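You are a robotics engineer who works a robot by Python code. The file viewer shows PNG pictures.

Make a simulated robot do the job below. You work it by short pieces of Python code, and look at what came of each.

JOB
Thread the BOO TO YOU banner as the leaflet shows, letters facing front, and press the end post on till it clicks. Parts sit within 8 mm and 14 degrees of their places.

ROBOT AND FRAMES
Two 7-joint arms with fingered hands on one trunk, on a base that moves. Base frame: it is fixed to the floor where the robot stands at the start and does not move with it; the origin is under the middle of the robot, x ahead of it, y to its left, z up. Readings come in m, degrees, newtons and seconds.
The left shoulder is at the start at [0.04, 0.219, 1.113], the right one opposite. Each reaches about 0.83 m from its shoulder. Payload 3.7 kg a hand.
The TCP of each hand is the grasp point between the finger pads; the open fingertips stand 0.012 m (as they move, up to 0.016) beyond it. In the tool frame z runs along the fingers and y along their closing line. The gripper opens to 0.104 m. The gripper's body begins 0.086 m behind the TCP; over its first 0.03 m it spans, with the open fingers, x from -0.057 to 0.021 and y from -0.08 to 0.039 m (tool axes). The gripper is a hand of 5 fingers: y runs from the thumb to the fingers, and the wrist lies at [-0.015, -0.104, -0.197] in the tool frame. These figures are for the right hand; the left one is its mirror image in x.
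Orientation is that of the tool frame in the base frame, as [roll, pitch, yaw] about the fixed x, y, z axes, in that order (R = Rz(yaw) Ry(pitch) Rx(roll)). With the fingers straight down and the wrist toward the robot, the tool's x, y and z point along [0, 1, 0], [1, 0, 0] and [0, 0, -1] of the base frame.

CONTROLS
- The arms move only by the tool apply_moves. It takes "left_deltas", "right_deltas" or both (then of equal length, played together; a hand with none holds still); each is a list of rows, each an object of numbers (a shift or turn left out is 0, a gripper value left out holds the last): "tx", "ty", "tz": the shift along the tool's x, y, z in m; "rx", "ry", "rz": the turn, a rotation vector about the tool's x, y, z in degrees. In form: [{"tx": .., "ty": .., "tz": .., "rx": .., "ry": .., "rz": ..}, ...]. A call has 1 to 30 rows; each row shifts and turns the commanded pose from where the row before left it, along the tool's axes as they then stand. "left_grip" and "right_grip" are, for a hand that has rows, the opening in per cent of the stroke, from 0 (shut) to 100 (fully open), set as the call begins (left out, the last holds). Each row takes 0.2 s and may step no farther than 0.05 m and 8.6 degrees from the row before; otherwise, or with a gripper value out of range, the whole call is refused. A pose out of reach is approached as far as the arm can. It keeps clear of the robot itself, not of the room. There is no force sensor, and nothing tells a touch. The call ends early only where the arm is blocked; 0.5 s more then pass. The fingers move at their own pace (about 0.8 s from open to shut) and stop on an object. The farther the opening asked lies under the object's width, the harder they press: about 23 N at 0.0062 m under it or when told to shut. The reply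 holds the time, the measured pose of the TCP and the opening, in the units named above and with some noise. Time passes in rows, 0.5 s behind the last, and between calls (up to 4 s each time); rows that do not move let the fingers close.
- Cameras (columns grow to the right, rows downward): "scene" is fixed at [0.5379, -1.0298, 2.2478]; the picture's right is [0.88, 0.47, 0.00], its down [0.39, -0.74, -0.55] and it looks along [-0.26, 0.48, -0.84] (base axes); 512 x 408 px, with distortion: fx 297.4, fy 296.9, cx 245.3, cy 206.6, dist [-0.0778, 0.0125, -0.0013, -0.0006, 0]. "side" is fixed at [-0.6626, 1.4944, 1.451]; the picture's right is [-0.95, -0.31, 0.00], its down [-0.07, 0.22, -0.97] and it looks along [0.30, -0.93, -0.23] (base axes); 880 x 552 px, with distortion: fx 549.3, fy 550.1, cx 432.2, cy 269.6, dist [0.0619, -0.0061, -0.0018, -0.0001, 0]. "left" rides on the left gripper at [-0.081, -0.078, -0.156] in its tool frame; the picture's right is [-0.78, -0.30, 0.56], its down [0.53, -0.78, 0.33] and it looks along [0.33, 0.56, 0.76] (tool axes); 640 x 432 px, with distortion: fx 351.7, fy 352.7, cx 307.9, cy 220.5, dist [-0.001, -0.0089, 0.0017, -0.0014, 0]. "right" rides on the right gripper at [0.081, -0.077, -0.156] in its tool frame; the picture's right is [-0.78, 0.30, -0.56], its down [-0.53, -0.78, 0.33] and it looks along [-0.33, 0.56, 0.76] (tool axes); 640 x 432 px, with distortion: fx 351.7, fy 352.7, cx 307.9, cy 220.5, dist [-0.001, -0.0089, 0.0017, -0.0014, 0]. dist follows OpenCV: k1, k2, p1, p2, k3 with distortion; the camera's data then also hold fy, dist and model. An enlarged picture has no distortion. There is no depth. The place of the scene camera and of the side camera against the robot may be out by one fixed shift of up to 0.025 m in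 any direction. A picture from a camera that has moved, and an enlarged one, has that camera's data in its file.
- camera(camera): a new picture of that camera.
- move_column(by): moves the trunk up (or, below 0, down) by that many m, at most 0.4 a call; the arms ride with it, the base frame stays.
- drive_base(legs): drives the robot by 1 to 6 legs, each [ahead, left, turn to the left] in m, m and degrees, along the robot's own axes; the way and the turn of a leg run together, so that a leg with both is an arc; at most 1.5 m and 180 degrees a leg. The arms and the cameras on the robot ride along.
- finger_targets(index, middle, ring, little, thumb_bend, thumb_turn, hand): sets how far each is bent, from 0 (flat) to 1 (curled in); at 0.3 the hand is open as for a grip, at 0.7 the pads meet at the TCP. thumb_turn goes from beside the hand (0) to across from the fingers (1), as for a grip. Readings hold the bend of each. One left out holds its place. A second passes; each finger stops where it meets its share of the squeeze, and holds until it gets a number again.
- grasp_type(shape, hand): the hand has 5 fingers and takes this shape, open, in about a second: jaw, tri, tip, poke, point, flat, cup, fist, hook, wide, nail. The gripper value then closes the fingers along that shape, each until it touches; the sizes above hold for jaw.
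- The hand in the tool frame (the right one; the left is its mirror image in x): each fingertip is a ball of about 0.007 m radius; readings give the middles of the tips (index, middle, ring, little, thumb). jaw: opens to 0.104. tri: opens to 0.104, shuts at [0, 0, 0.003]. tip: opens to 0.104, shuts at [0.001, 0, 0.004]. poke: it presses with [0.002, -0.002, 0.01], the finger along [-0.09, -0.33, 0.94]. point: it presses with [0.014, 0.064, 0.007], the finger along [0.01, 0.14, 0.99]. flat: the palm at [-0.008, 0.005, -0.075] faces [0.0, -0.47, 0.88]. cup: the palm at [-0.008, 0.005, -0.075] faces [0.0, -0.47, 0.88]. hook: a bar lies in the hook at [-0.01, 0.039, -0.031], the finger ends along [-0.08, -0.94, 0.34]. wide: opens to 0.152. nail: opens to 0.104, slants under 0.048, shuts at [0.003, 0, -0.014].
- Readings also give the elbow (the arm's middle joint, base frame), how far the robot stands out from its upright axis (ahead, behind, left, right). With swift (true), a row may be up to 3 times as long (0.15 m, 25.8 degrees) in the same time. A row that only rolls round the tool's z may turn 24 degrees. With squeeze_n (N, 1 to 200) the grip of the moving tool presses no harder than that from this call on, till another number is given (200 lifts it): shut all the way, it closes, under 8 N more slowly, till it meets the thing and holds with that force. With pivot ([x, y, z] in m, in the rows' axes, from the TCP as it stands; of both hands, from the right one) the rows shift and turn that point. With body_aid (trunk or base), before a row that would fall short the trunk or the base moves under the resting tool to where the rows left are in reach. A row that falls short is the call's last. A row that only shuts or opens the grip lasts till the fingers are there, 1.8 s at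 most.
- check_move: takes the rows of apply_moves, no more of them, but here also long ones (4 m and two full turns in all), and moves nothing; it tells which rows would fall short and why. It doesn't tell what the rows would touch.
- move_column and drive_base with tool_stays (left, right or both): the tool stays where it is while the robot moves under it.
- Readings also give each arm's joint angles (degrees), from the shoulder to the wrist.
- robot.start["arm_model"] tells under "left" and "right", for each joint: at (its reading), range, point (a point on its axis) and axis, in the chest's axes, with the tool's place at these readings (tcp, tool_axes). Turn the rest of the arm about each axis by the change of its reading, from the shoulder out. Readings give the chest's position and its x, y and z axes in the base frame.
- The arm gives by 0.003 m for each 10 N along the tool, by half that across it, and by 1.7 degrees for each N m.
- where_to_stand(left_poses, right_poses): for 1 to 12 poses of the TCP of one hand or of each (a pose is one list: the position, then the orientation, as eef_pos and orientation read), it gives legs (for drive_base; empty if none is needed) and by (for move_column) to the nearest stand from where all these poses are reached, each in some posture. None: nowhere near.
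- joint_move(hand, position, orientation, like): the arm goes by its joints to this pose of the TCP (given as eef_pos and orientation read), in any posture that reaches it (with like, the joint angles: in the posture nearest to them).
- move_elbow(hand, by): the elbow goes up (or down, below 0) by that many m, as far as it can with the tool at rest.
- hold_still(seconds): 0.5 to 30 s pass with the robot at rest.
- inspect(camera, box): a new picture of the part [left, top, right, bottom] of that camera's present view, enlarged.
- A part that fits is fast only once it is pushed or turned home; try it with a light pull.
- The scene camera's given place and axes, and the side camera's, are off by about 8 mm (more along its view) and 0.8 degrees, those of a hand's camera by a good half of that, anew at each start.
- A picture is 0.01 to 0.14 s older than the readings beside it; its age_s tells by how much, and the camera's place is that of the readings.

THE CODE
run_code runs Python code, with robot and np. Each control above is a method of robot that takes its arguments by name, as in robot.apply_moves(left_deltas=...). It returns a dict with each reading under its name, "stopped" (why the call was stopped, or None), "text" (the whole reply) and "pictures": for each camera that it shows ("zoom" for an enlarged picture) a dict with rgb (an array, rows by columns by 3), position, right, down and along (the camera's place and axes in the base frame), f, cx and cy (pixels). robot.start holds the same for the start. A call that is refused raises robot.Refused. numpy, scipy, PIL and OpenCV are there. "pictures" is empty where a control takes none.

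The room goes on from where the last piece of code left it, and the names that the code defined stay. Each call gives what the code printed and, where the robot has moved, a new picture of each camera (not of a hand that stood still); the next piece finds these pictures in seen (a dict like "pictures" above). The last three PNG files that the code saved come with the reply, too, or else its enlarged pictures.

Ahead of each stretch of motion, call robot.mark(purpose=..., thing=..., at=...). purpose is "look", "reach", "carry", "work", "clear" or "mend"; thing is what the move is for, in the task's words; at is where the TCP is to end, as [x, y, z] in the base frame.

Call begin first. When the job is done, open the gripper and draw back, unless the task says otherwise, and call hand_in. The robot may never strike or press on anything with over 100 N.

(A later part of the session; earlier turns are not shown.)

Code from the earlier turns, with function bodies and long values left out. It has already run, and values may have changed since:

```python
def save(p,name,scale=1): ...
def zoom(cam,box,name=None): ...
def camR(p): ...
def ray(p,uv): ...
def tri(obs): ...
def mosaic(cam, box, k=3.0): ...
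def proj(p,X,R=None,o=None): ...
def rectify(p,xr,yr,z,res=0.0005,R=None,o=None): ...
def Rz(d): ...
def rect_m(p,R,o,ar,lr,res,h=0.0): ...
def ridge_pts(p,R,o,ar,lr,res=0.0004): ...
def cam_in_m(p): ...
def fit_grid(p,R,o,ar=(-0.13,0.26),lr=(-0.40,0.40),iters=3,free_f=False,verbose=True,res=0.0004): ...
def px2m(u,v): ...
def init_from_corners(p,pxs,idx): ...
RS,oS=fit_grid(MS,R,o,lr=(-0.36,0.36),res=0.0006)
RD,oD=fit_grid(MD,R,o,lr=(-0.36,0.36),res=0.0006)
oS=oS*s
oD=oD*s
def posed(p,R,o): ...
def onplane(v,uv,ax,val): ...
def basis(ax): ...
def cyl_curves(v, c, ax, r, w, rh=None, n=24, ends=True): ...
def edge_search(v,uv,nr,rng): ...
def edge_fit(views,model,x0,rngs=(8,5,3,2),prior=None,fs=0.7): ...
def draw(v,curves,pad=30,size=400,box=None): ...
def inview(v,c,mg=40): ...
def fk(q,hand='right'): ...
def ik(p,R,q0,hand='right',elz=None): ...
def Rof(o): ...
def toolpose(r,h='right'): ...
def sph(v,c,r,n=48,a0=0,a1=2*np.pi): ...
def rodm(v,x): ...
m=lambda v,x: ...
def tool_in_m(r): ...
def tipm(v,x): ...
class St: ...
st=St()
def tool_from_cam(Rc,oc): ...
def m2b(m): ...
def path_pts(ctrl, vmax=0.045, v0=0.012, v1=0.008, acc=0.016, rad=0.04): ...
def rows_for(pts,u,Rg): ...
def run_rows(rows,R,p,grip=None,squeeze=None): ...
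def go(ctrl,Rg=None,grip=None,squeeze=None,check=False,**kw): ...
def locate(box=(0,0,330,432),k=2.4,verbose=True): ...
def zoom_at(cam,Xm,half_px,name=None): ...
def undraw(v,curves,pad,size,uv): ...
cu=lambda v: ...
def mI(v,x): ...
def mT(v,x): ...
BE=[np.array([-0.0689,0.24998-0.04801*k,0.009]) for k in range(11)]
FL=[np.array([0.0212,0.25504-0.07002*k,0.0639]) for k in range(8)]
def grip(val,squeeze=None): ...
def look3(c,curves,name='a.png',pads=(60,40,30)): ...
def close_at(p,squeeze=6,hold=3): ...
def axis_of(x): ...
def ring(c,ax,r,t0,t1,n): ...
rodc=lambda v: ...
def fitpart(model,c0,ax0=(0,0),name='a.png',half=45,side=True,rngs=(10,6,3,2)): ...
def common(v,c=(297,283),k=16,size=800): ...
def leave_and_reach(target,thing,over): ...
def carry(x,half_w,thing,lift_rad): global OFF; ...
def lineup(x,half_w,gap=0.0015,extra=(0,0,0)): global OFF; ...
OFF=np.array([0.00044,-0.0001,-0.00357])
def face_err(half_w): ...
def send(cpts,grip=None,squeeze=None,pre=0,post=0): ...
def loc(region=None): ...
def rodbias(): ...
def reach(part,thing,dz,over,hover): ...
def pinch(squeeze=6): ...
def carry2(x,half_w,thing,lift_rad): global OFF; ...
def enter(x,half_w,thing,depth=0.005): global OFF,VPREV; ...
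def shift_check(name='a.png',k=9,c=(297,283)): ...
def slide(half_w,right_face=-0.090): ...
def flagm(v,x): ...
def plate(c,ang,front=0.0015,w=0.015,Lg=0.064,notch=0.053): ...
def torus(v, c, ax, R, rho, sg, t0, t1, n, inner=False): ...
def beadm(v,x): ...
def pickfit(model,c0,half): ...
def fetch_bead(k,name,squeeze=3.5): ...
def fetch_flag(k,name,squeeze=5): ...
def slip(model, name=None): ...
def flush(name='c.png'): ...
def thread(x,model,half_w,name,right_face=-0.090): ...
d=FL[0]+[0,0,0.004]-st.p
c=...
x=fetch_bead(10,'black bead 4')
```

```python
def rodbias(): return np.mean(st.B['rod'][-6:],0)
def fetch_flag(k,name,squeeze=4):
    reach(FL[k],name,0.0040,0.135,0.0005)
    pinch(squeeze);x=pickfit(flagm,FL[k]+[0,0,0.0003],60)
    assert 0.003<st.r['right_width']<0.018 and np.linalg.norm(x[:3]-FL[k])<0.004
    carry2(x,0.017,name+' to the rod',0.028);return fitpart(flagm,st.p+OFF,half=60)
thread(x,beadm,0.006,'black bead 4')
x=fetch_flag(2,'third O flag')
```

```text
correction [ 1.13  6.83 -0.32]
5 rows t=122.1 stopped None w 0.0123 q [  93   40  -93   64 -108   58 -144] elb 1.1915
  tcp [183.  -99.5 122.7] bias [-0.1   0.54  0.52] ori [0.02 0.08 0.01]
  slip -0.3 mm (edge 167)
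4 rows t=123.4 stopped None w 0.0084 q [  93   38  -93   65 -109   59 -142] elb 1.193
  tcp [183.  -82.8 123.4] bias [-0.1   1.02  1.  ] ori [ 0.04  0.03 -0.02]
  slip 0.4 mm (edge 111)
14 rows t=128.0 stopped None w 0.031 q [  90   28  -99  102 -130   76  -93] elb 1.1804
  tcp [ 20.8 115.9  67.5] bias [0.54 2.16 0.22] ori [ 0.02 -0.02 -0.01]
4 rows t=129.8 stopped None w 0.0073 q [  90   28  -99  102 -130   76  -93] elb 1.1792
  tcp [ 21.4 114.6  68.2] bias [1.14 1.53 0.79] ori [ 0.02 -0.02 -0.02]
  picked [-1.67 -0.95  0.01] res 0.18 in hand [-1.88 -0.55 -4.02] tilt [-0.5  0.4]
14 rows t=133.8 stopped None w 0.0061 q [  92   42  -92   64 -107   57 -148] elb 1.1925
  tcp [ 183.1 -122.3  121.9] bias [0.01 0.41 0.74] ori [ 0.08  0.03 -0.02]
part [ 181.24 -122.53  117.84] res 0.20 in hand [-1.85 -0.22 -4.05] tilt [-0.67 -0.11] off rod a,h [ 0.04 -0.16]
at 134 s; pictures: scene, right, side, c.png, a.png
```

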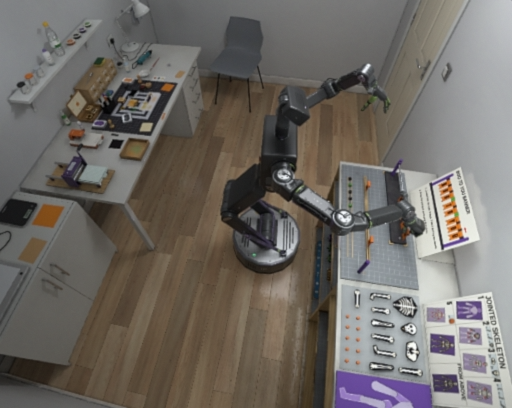

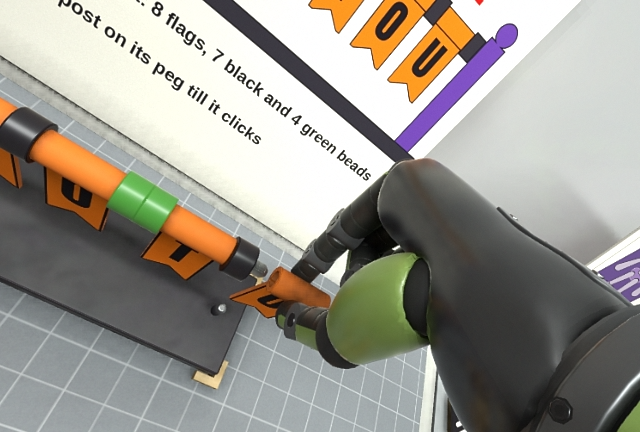

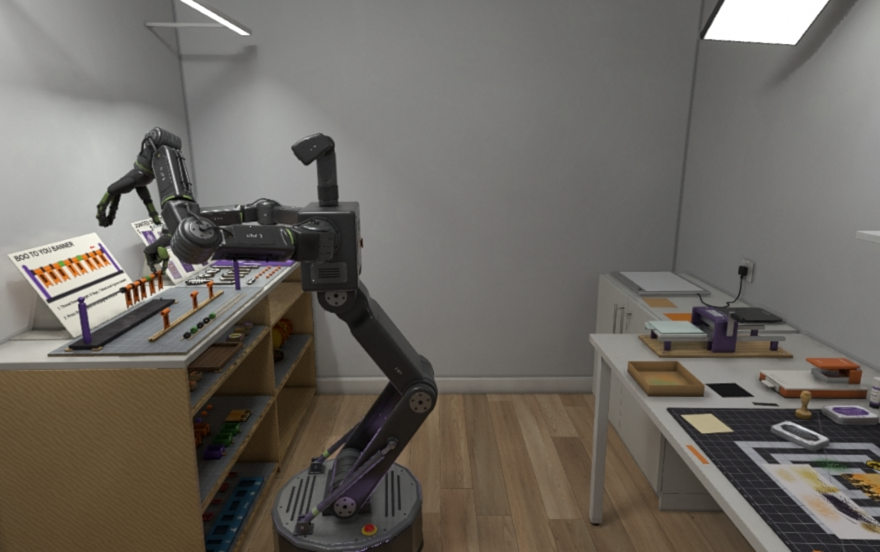

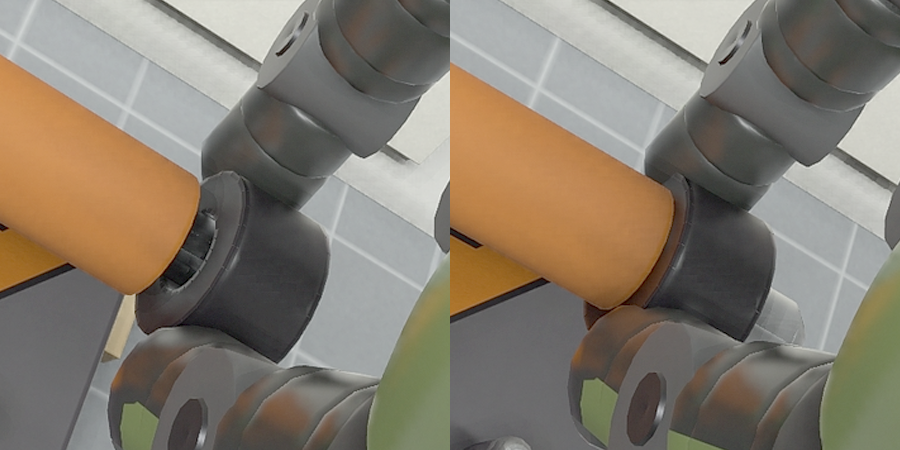

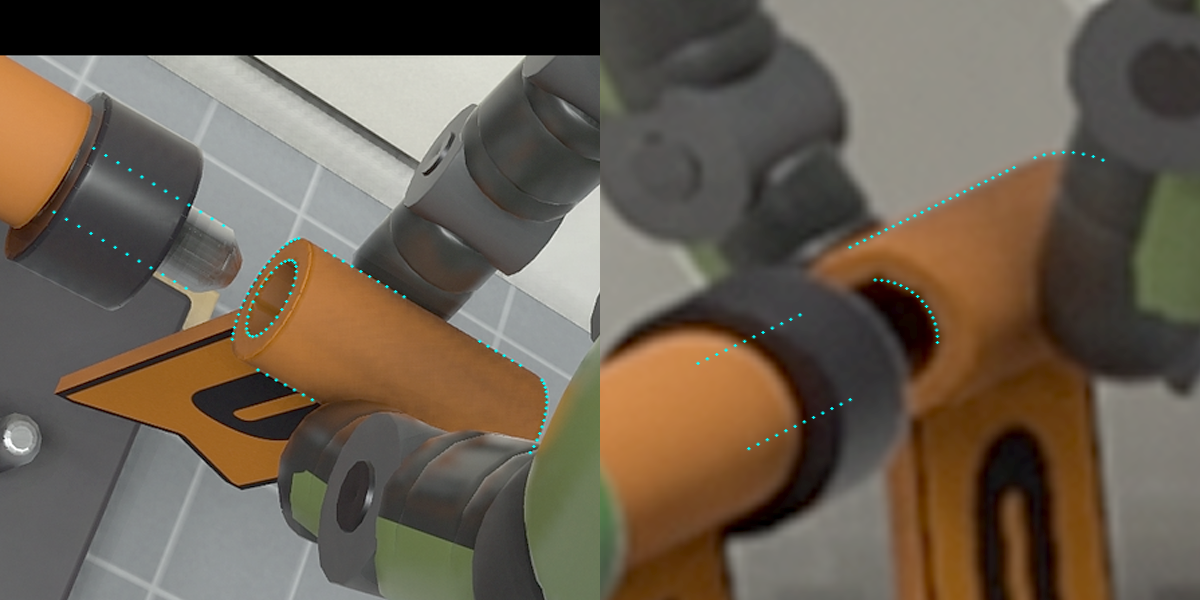

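```python
thread(x,flagm,0.017,'third O flag')
x=fetch_bead(4,'green bead 3')
```

```text
correction [0.12 5.59 0.14]
5 rows t=135.2 stopped None w 0.0061 q [  92   41  -92   64 -108   57 -146] elb 1.1933
  tcp [ 183.3 -110.7  122.1] bias [0.13 0.46 0.77] ori [0.06 0.05 0.03]
  slip -0.1 mm (edge 109)
6 rows t=136.8 stopped None w 0.0061 q [  92   37  -93   65 -110   59 -141] elb 1.1921
  tcp [183.  -71.4 122.6] bias [-0.01  1.71  1.35] ori [0.03 0.04 0.01]
  slip -0.2 mm (edge 112)
15 rows t=141.1 stopped None w 0.0355 q [  85   40 -106  124 -142   80  -81] elb 1.1568
  tcp [-69.6  57.4  15. ] bias [ 0.13  1.23 -0.13] ori [ 0.05 -0.   -0.02]
4 rows t=143.6 stopped None w 0.0123 q [  85   40 -106  124 -142   80  -81] elb 1.1568
  tcp [-69.6  57.8  14.9] bias [0.01 1.22 0.57] ori [ 0.06 -0.06 -0.01]
  picked [-1.04  0.08  0.  ] res 0.49 in hand [-0.37  0.25 -5.55] tilt [-1.9 -0.8]
15 rows t=147.0 stopped None w 0.0115 q [  94   41  -96   64 -106   56 -146] elb 1.1999
  tcp [ 181.5 -113.7  123.2] bias [-0.11 -0.9   0.53] ori [ 0.07  0.03 -0.04]
part [ 181.38 -112.84  116.64] res 0.27 in hand [-0.15  0.82 -6.56] tilt [2.91 0.1 ] off rod a,h [ 0.18 -1.36]
at 147 s; pictures: scene, right, side, c.png, a.png
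```

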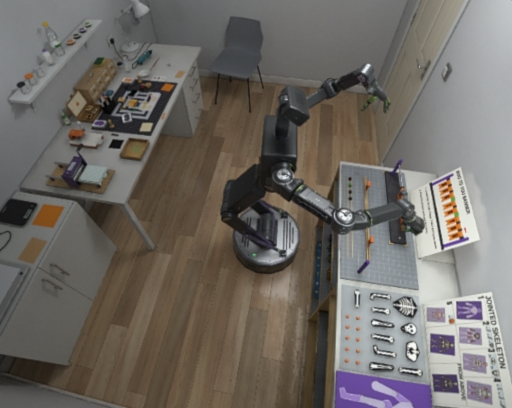

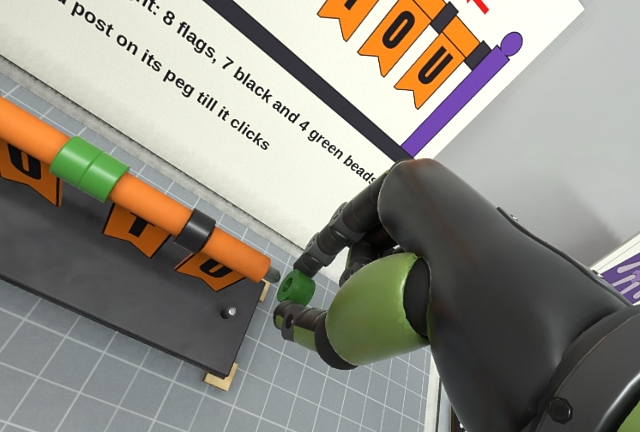

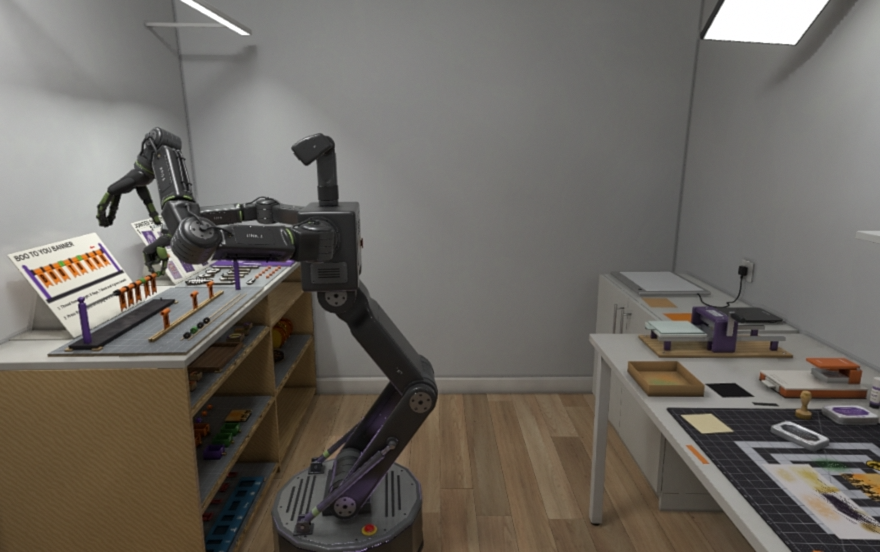

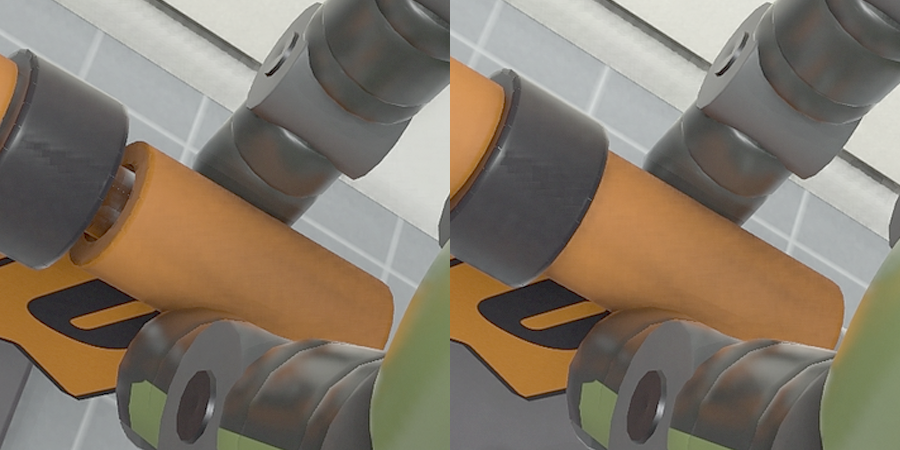

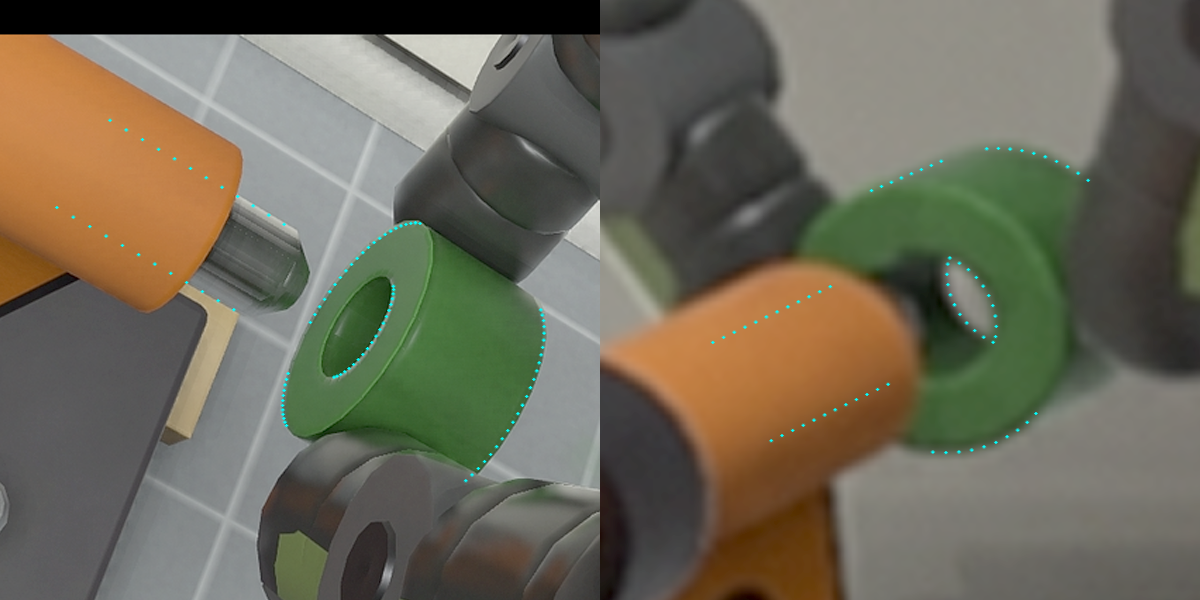

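```python
def fetch_bead(k,name,squeeze=3.5):
    reach(BE[k],name,0.0049,0.135,0.0017)
    pinch(squeeze);x=pickfit(beadm,BE[k]+[0,0,0.0004],45)
    assert 0.008<st.r['right_width']<0.022 and np.linalg.norm(x[:3]-BE[k])<0.004
    carry2(x,0.006,name+' to the rod',0.05);return fitpart(beadm,st.p+OFF)
thread(x,beadm,0.006,'green bead 3')
d=BE[0]+[0,0,0.005]-st.p
c=robot.check_move(right_deltas=[dict(tz=-0.037),dict(tx=float(d[1]),ty=float(d[0]),tz=0.02),dict(tz=float(0.017-d[2]))]);print(c['text'][:200])
assert 'every row is in reach' in c['text']
x=fetch_bead(1,'green bead 4')
```

```text
correction [-0.43  6.2   1.22]
5 rows t=148.3 stopped None w 0.0129 q [  94   40  -96   65 -107   57 -144] elb 1.1985
  tcp [ 181.9 -101.5  124. ] bias [0.69 0.05 0.13] ori [ 0.07  0.04 -0.02]
  slip -0.5 mm (edge 116)
4 rows t=149.5 stopped None w 0.012 q [  94   39  -96   65 -108   57 -142] elb 1.1978
  tcp [181.7 -84.6 123.7] bias [ 0.78  0.52 -0.41] ori [0.01 0.04 0.01]
  slip -1.1 mm (edge 88)
every row is in reach
right fingertips at the last pose, as now bent (base frame): [[0.573, 0.215, 0.88], [0.561, 0.201, 0.938], [0.563, 0.184, 0.945], [0.565, 0.174, 0.95], [0.546, 0.204, 0.881]]
17 rows t=154.2 stopped None w 0.0312 q [  89   11 -107  106 -133   83  -72] elb 1.1672
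  tcp [-69.3 203.3  15.2] bias [0.44 2.87 0.  ] ori [ 0.02 -0.03  0.01]
4 rows t=155.5 stopped None w 0.0101 q [  89   12 -107  106 -133   83  -72] elb 1.1678
  tcp [-68.6 202.4  14.4] bias [1.14 2.8  0.62] ori [ 0.03 -0.1  -0.01]
  picked [-0.6  -0.38  0.01] res 0.45 in hand [-0.91 -0.78 -4.99] tilt [-1.6  0.4]
18 rows t=159.4 stopped None w 0.0117 q [  94   41  -97   64 -105   56 -145] elb 1.2004
  tcp [ 182.1 -110.8  121.2] bias [ 0.26  0.8  -1.31] ori [0.11 0.1  0.01]
part [ 180.5  -111.15  116.86] res 0.30 in hand [-1.62 -0.35 -4.29] tilt [-0.01  0.02] off rod a,h [-0.7  -1.14]
at 159 s; pictures: scene, side, c.png, a.png
```

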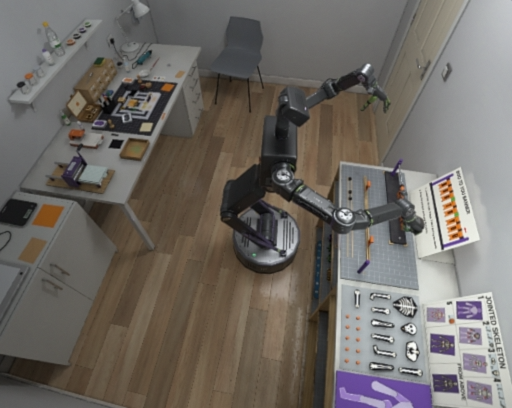

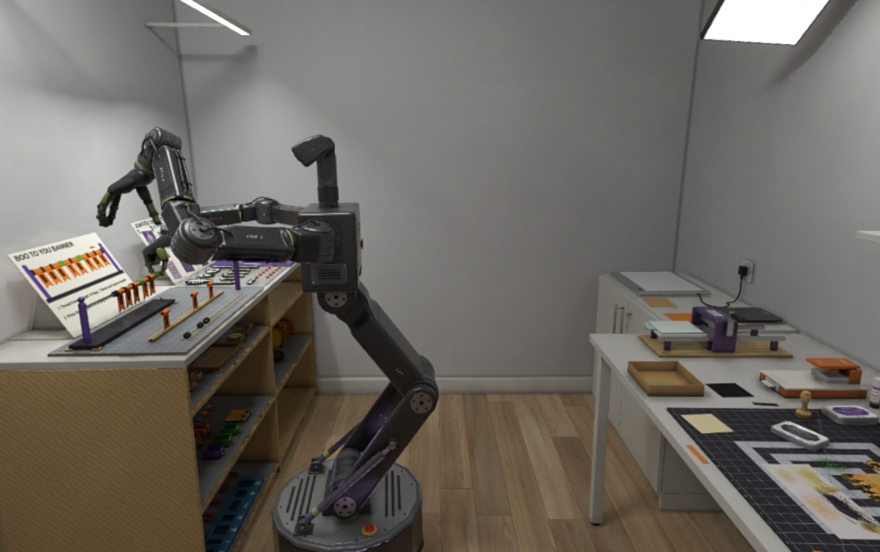

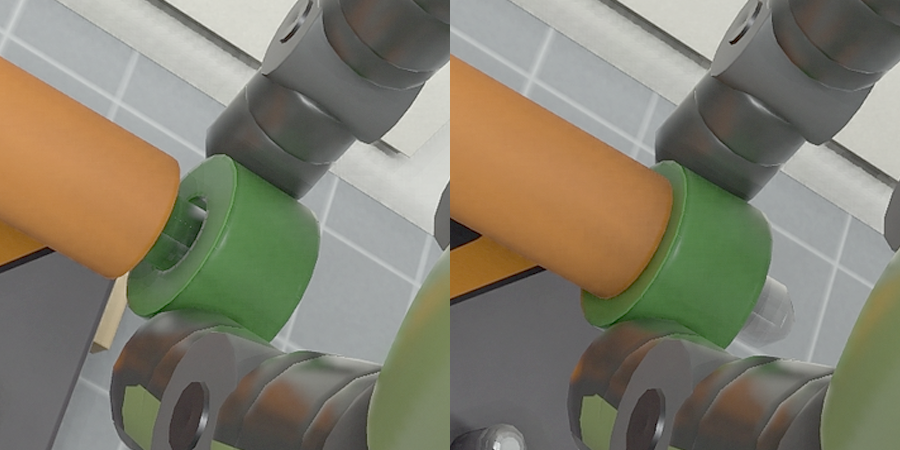

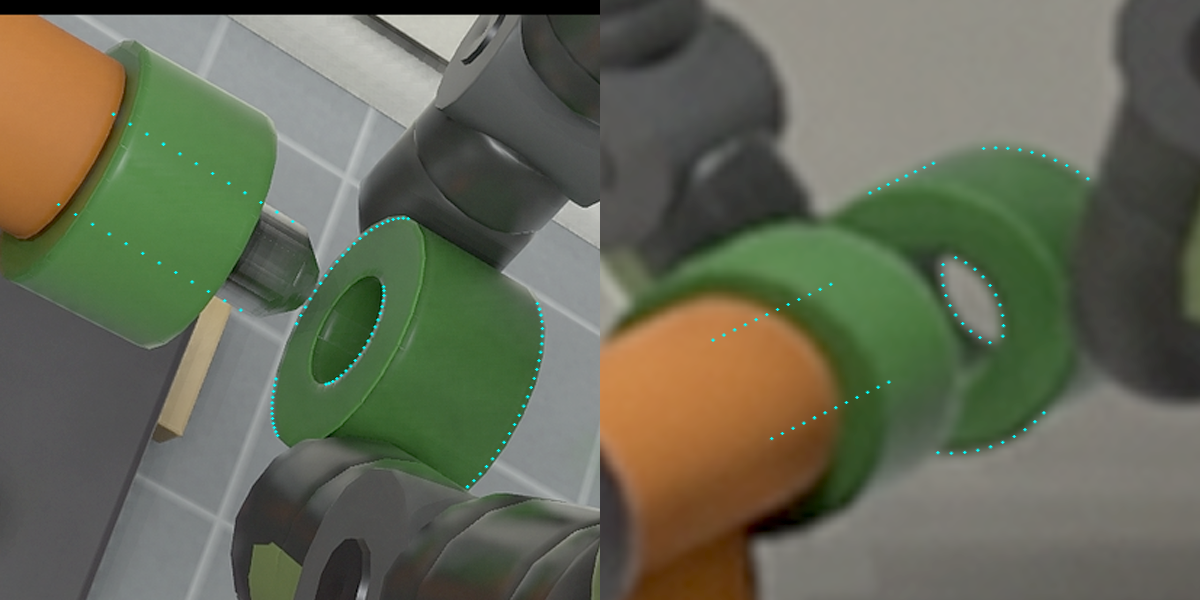

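```python
thread(x,beadm,0.006,'green bead 4')
x=fetch_flag(6,'flag Y')
```

```text
correction [0.69 5.31 0.47]
5 rows t=160.8 stopped None w 0.008 q [  95   40  -97   64 -106   56 -144] elb 1.1986
  tcp [ 183.  -100.9  123.1] bias [0.5  0.43 0.2 ] ori [ 0.05  0.06 -0.02]
  slip 1.0 mm (edge 117)
4 rows t=161.9 stopped None w 0.0096 q [  95   38  -98   65 -107   56 -141] elb 1.204
  tcp [182.4 -83.6 122. ] bias [ 0.04  0.47 -0.18] ori [-0.    0.06  0.  ]
  slip 0.7 mm (edge 100)
12 rows t=166.0 stopped None w 0.0329 q [  91   71 -100  108 -122   55 -127] elb 1.1841
  tcp [  20.8 -166.2   68.2] bias [0.39 0.87 0.06] ori [0.11 0.02 0.01]
4 rows t=167.8 stopped None w 0.0049 q [  91   71 -100  108 -122   55 -126] elb 1.1837
  tcp [  20.8 -165.4   68. ] bias [0.46 0.95 0.23] ori [ 0.1  -0.03  0.  ]
  picked [-1.98  0.2   0.  ] res 0.16 in hand [-1.61  0.55 -3.77] tilt [ 0.1 -0.4]
10 rows t=170.7 stopped None w 0.0053 q [  94   42  -98   63 -104   55 -147] elb 1.2022
  tcp [ 183.7 -123.7  121.5] bias [ 1.21  0.07 -0.43] ori [ 0.06  0.05 -0.03]
part [ 182.13 -123.27  117.48] res 0.23 in hand [-1.52  0.44 -4.03] tilt [-0.9  -0.93] off rod a,h [ 0.93 -0.52]
at 171 s; pictures: scene, right, side, c.png, a.png
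```

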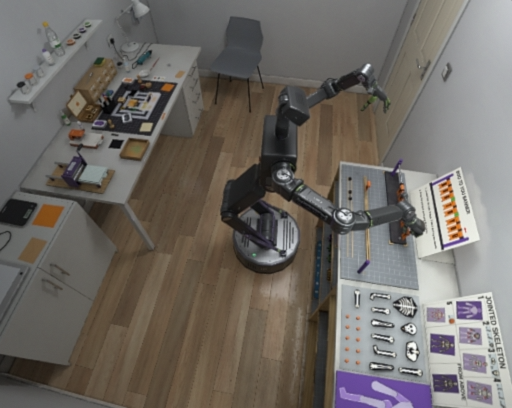

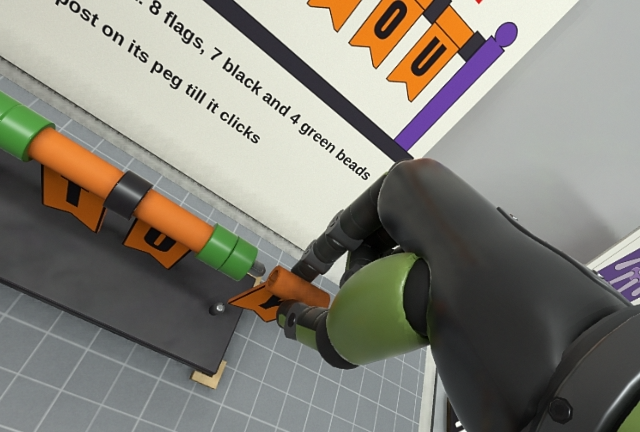

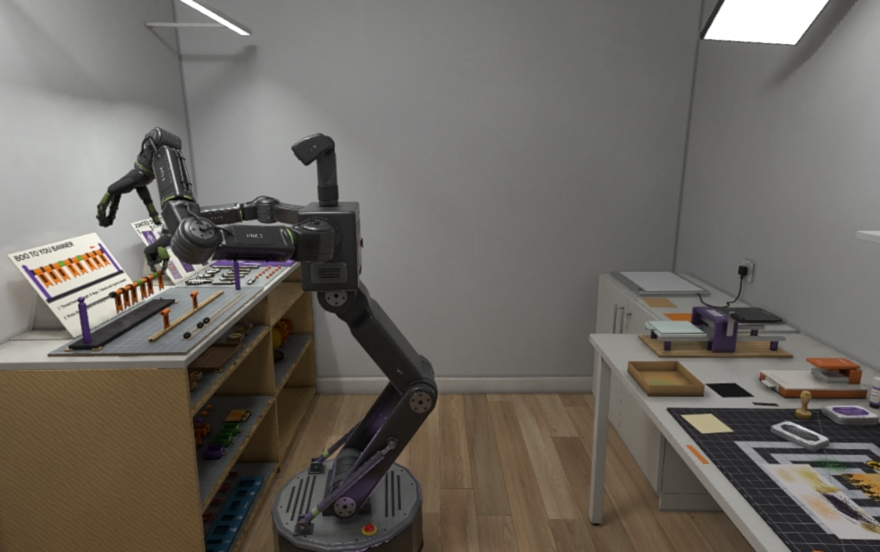

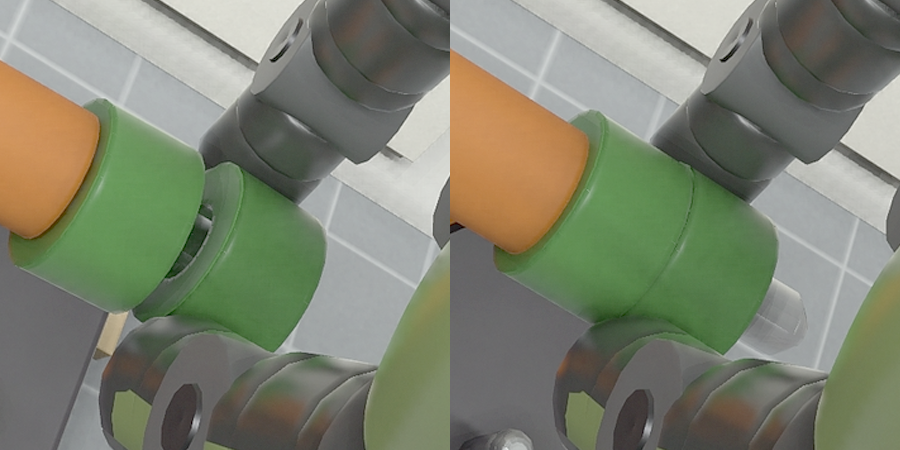

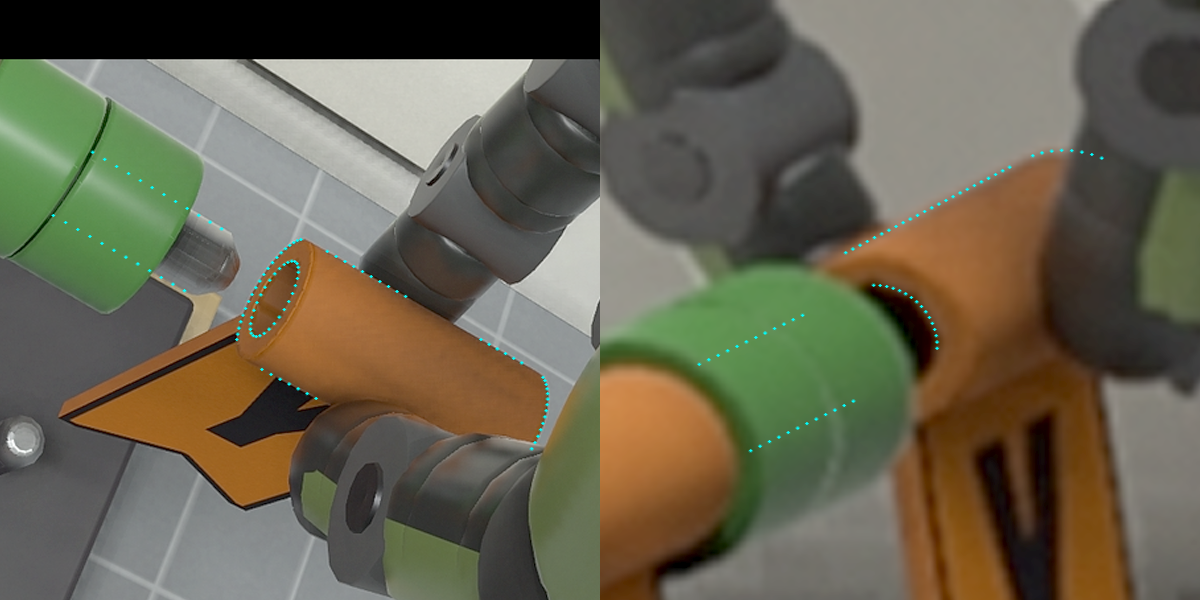

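```python
thread(x,flagm,0.017,'flag Y')
x=fetch_bead(0,'black bead 5')
```

```text
correction [-0.46  6.13  0.67]
5 rows t=172.6 stopped None w 0.0035 q [  95   41  -98   64 -105   55 -145] elb 1.2045
  tcp [ 182.2 -111.2  123. ] bias [0.16 0.46 0.39] ori [0.07 0.04 0.01]
  slip 0.3 mm (edge 101)
6 rows t=174.1 stopped None w 0.0037 q [  95   37  -98   65 -107   56 -140] elb 1.2066
  tcp [183.1 -73.3 122.2] bias [0.74 0.64 0.21] ori [ 0.02  0.07 -0.03]
  slip 0.4 mm (edge 102)
18 rows t=179.3 stopped None w 0.0354 q [  90    2 -109   98 -129   82  -70] elb 1.1744
  tcp [-69.6 250.6  15.4] bias [0.29 2.5  0.08] ori [0.02 0.   0.01]
4 rows t=180.6 stopped None w 0.0165 q [  90    3 -109   98 -129   81  -70] elb 1.1788
  tcp [-68.6 249.8  14.7] bias [1.13 1.99 0.94] ori [0.03 0.02 0.02]
  picked [ 2.52 -0.03  0.  ] res 0.48 in hand [ 2.19  0.2  -5.29] tilt [ 0.6 -0.9]
19 rows t=185.5 stopped None w 0.0169 q [  97   41 -101   66 -103   55 -144] elb 1.2106
  tcp [ 178.9 -111.5  124. ] bias [0.35 1.14 0.55] ori [ 0.11  0.01 -0.02]
part [ 181.35 -111.14  119.36] res 0.23 in hand [ 2.48  0.4  -4.67] tilt [1.8  0.02] off rod a,h [0.15 1.36]
at 185 s; pictures: scene, right, side, c.png, a.png
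```

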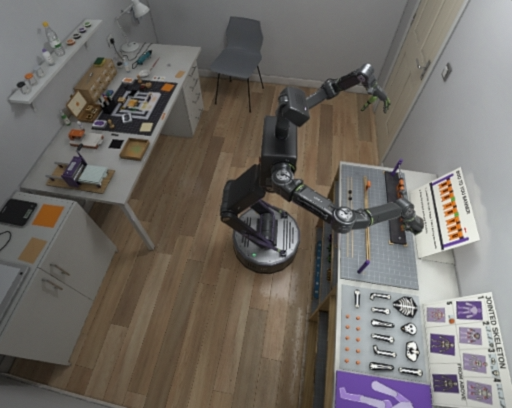

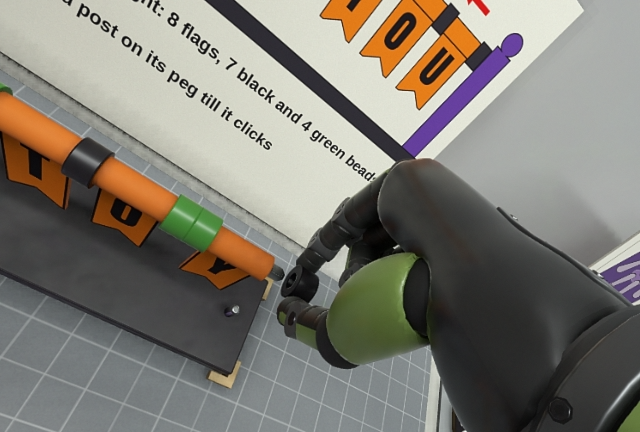

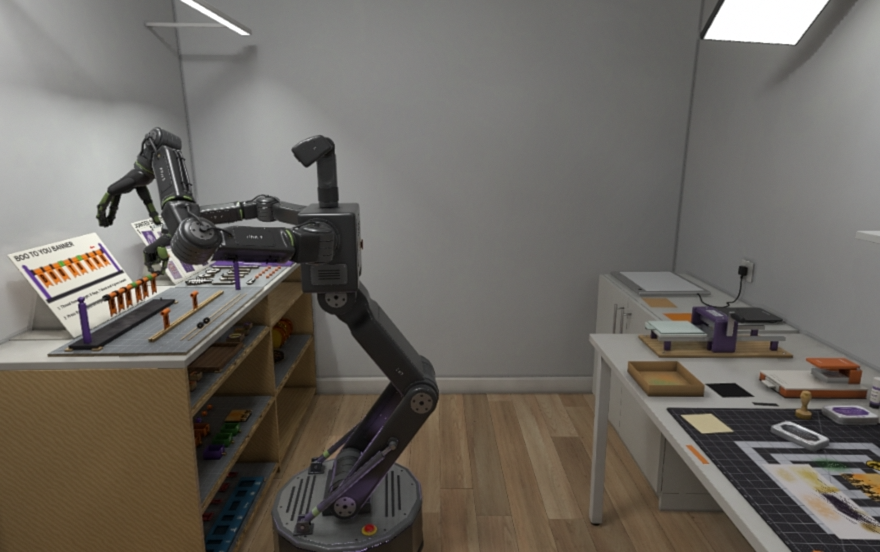

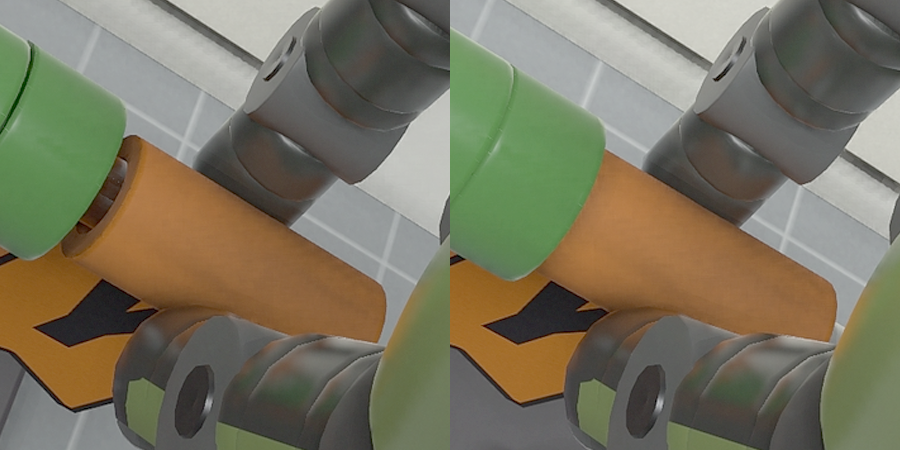

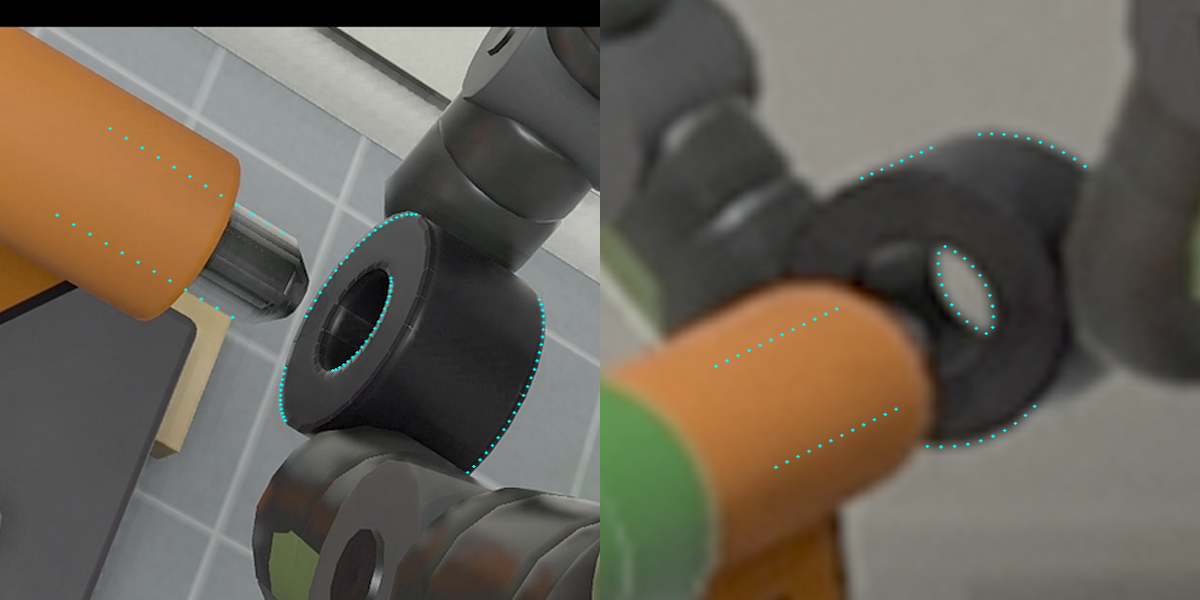

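```python
thread(x,beadm,0.006,'black bead 5')
x=fetch_flag(1,'fourth O flag')
```

```text
correction [-0.35  5.41 -1.17]
5 rows t=186.8 stopped None w 0.0169 q [  97   41 -101   66 -104   55 -142] elb 1.2062
  tcp [ 178.3 -101.5  122.6] bias [0.15 0.77 0.25] ori [0.04 0.01 0.  ]
  slip -0.1 mm (edge 176)
4 rows t=187.9 stopped None w 0.0165 q [  97   39 -101   66 -105   55 -140] elb 1.2101
  tcp [178.9 -84.  122.7] bias [0.45 1.04 0.18] ori [ 0.09  0.04 -0.02]
  slip 0.4 mm (edge 138)
15 rows t=192.6 stopped None w 0.0339 q [  95   15 -105   92 -124   74  -88] elb 1.2052
  tcp [ 22.4 185.3  68.9] bias [2.17 1.81 0.78] ori [ 0.05 -0.01  0.01]
4 rows t=193.9 stopped None w 0.0093 q [  95   15 -105   93 -124   74  -88] elb 1.2057
  tcp [ 20.8 184.7  68. ] bias [1.69 1.53 0.76] ori [ 0.05 -0.01  0.02]
  picked [-0.23 -0.09  0.01] res 0.19 in hand [ 0.18  0.2  -3.78] tilt [ 0.1 -0.4]
15 rows t=198.3 stopped None w 0.0115 q [  97   42 -101   64 -102   54 -146] elb 1.208
  tcp [ 181.6 -124.1  122.5] bias [ 1.13 -0.18  0.94] ori [0.08 0.02 0.  ]
part [ 181.68 -123.67  118.94] res 0.15 in hand [ 0.04  0.39 -3.59] tilt [-0.91 -0.08] off rod a,h [0.48 0.94]
at 198 s; pictures: scene, right, side, c.png, a.png
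```

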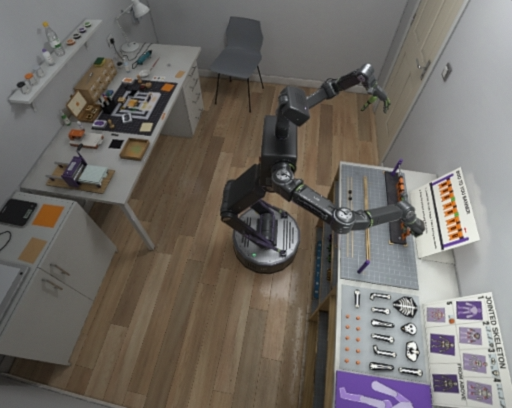

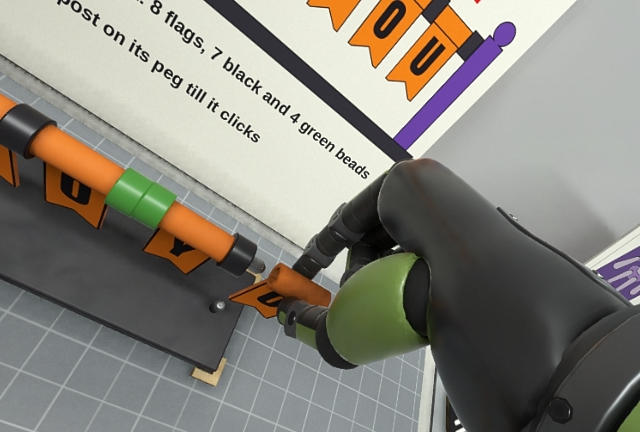

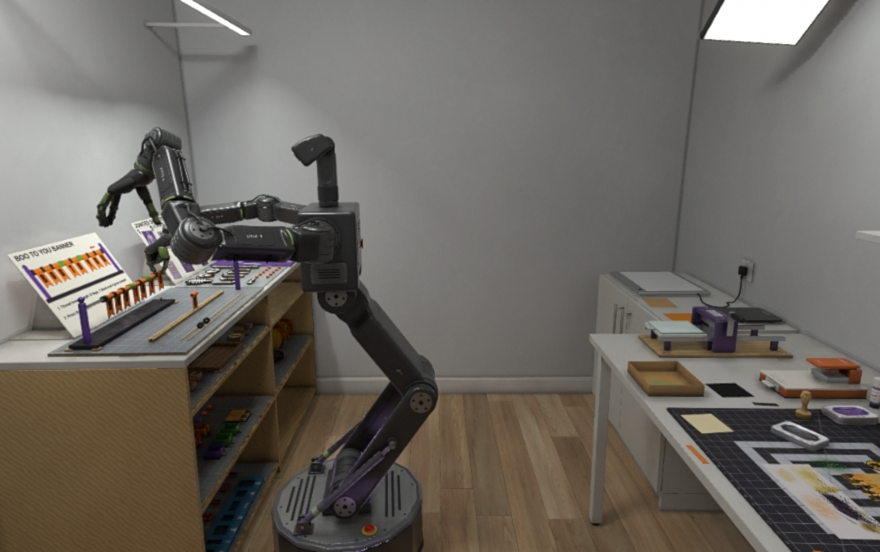

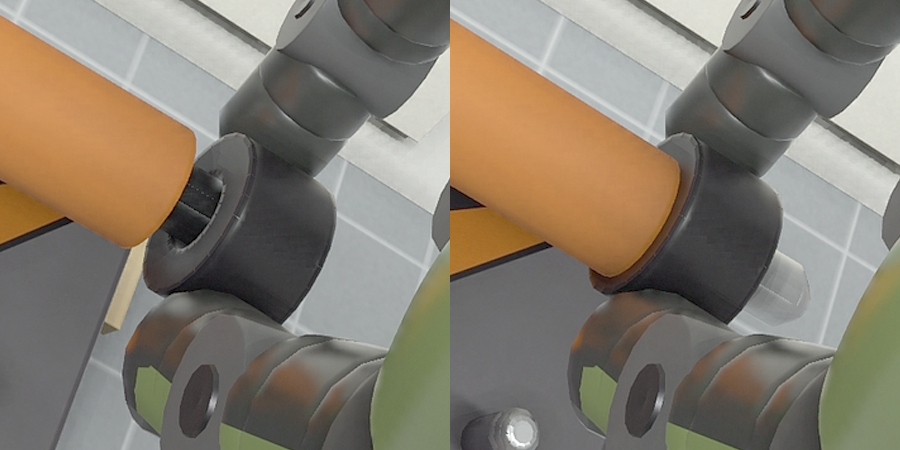

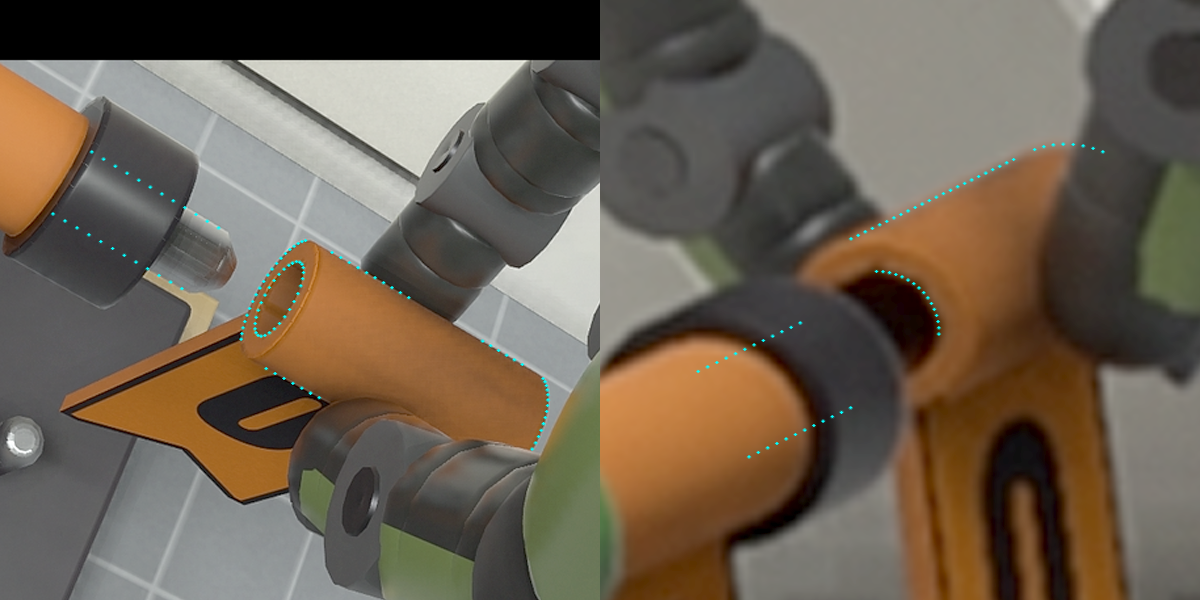

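```python
thread(x,flagm,0.017,'fourth O flag')
x=fetch_bead(2,'black bead 6')
```

```text
correction [-0.    6.31 -0.69]
5 rows t=199.8 stopped None w 0.0115 q [  98   41 -104   65 -102   53 -144] elb 1.2124
  tcp [ 180.6 -111.4  121.5] bias [0.1  0.15 0.57] ori [ 0.1   0.01 -0.  ]
  slip -0.1 mm (edge 113)
6 rows t=201.4 stopped None w 0.0061 q [  98   37 -104   66 -104   54 -139] elb 1.2108
  tcp [181.1 -72.1 121.5] bias [0.2  1.64 0.46] ori [-0.    0.02  0.01]
  slip -0.5 mm (edge 35)
16 rows t=206.4 stopped None w 0.0347 q [  93   19 -113  114 -133   80  -69] elb 1.1895
  tcp [-70.8 153.6  15.8] bias [-0.15  1.61  0.88] ori [ 0.01 -0.05 -0.03]
4 rows t=207.8 stopped None w 0.019 q [  93   19 -113  113 -134   79  -69] elb 1.1889
  tcp [-69.9 154.   13.8] bias [-0.18  1.66  0.74] ori [ 0.01 -0.02  0.01]
  picked [ 0.81 -0.09  0.01] res 0.48 in hand [ 1.79 -0.08 -4.37] tilt [ 0.5 -0.2]
17 rows t=212.5 stopped None w 0.0131 q [  99   41 -105   65 -101   53 -144] elb 1.2214
  tcp [ 179.1 -111.3  123.8] bias [0.13 1.34 1.95] ori [ 0.09  0.01 -0.01]
part [ 181.01 -111.35  119.  ] res 0.28 in hand [ 1.87 -0.01 -4.83] tilt [ 0.61 -0.4 ] off rod a,h [-0.19  1.  ]
at 212 s; pictures: scene, right, side, c.png, a.png
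```

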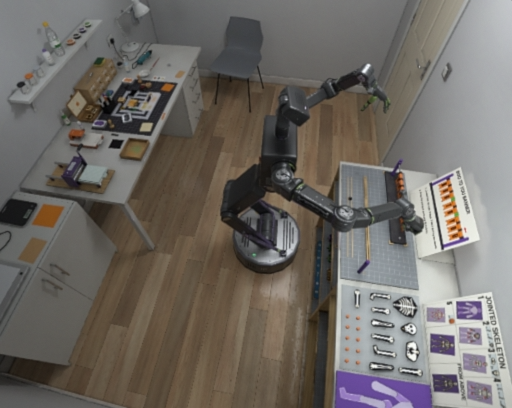

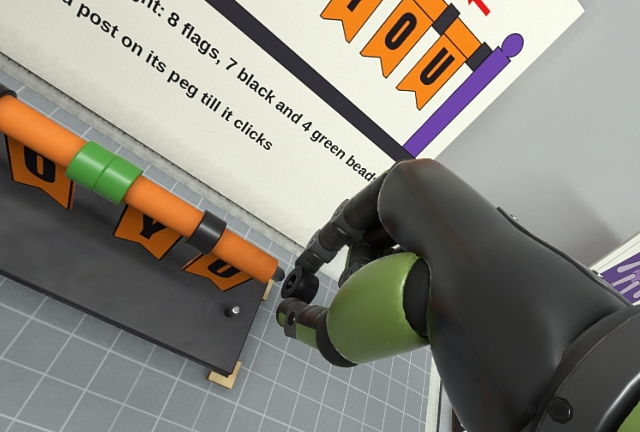

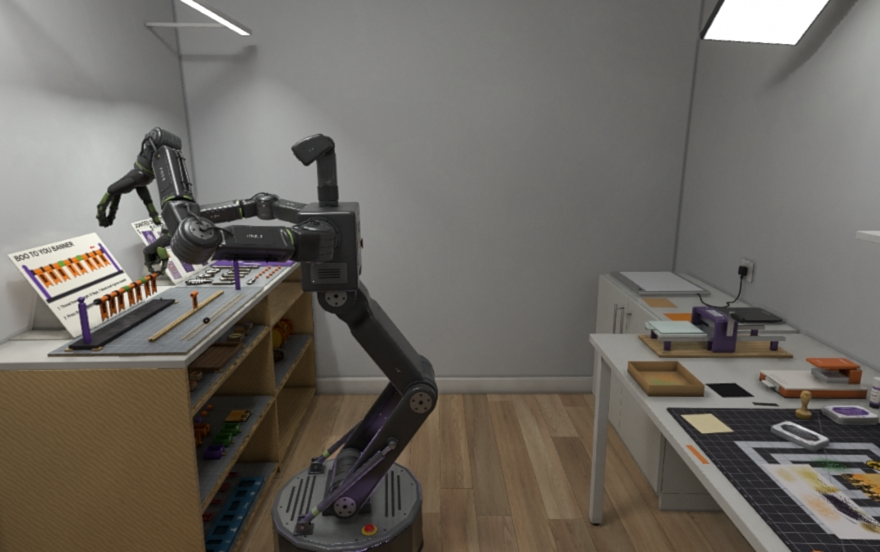

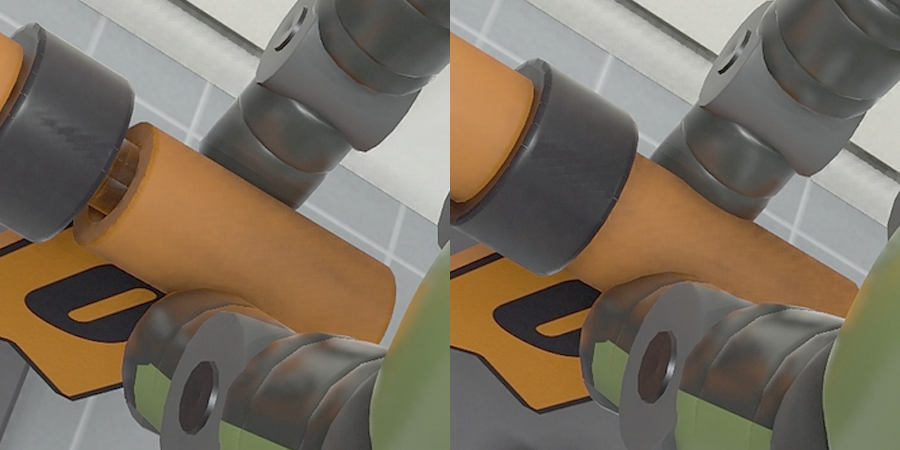

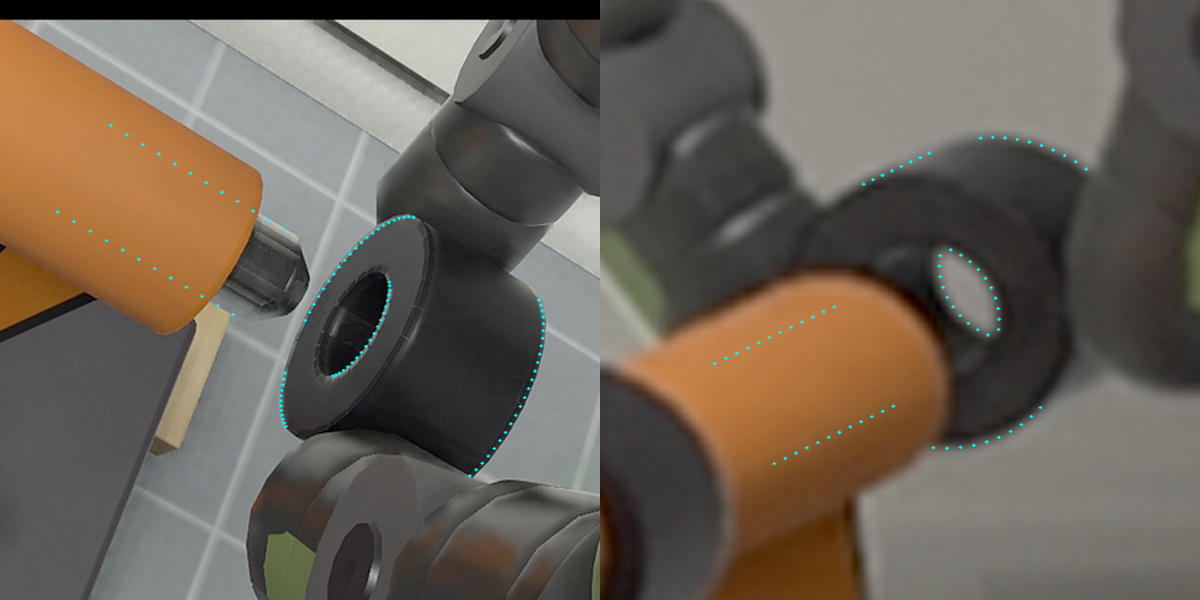

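```python
Ds=posed(mosaic('side',[70,262,180,335],8),RD,oD);Ss=posed(mosaic('scene',[375,155,425,245],8),RS,oS)
save(Ds,'a.png',1.6)
a,_,_=rect_m(Ss,RS,oS,(0.13,0.23),(-0.14,0.35),0.0003,h=0.118);save(a,'b.png')
Lm=mosaic('left',[410,20,640,200],4);save(Lm,'c.png',1.3)
```

```text
at 212 s; pictures: a.png, b.png, c.png
```

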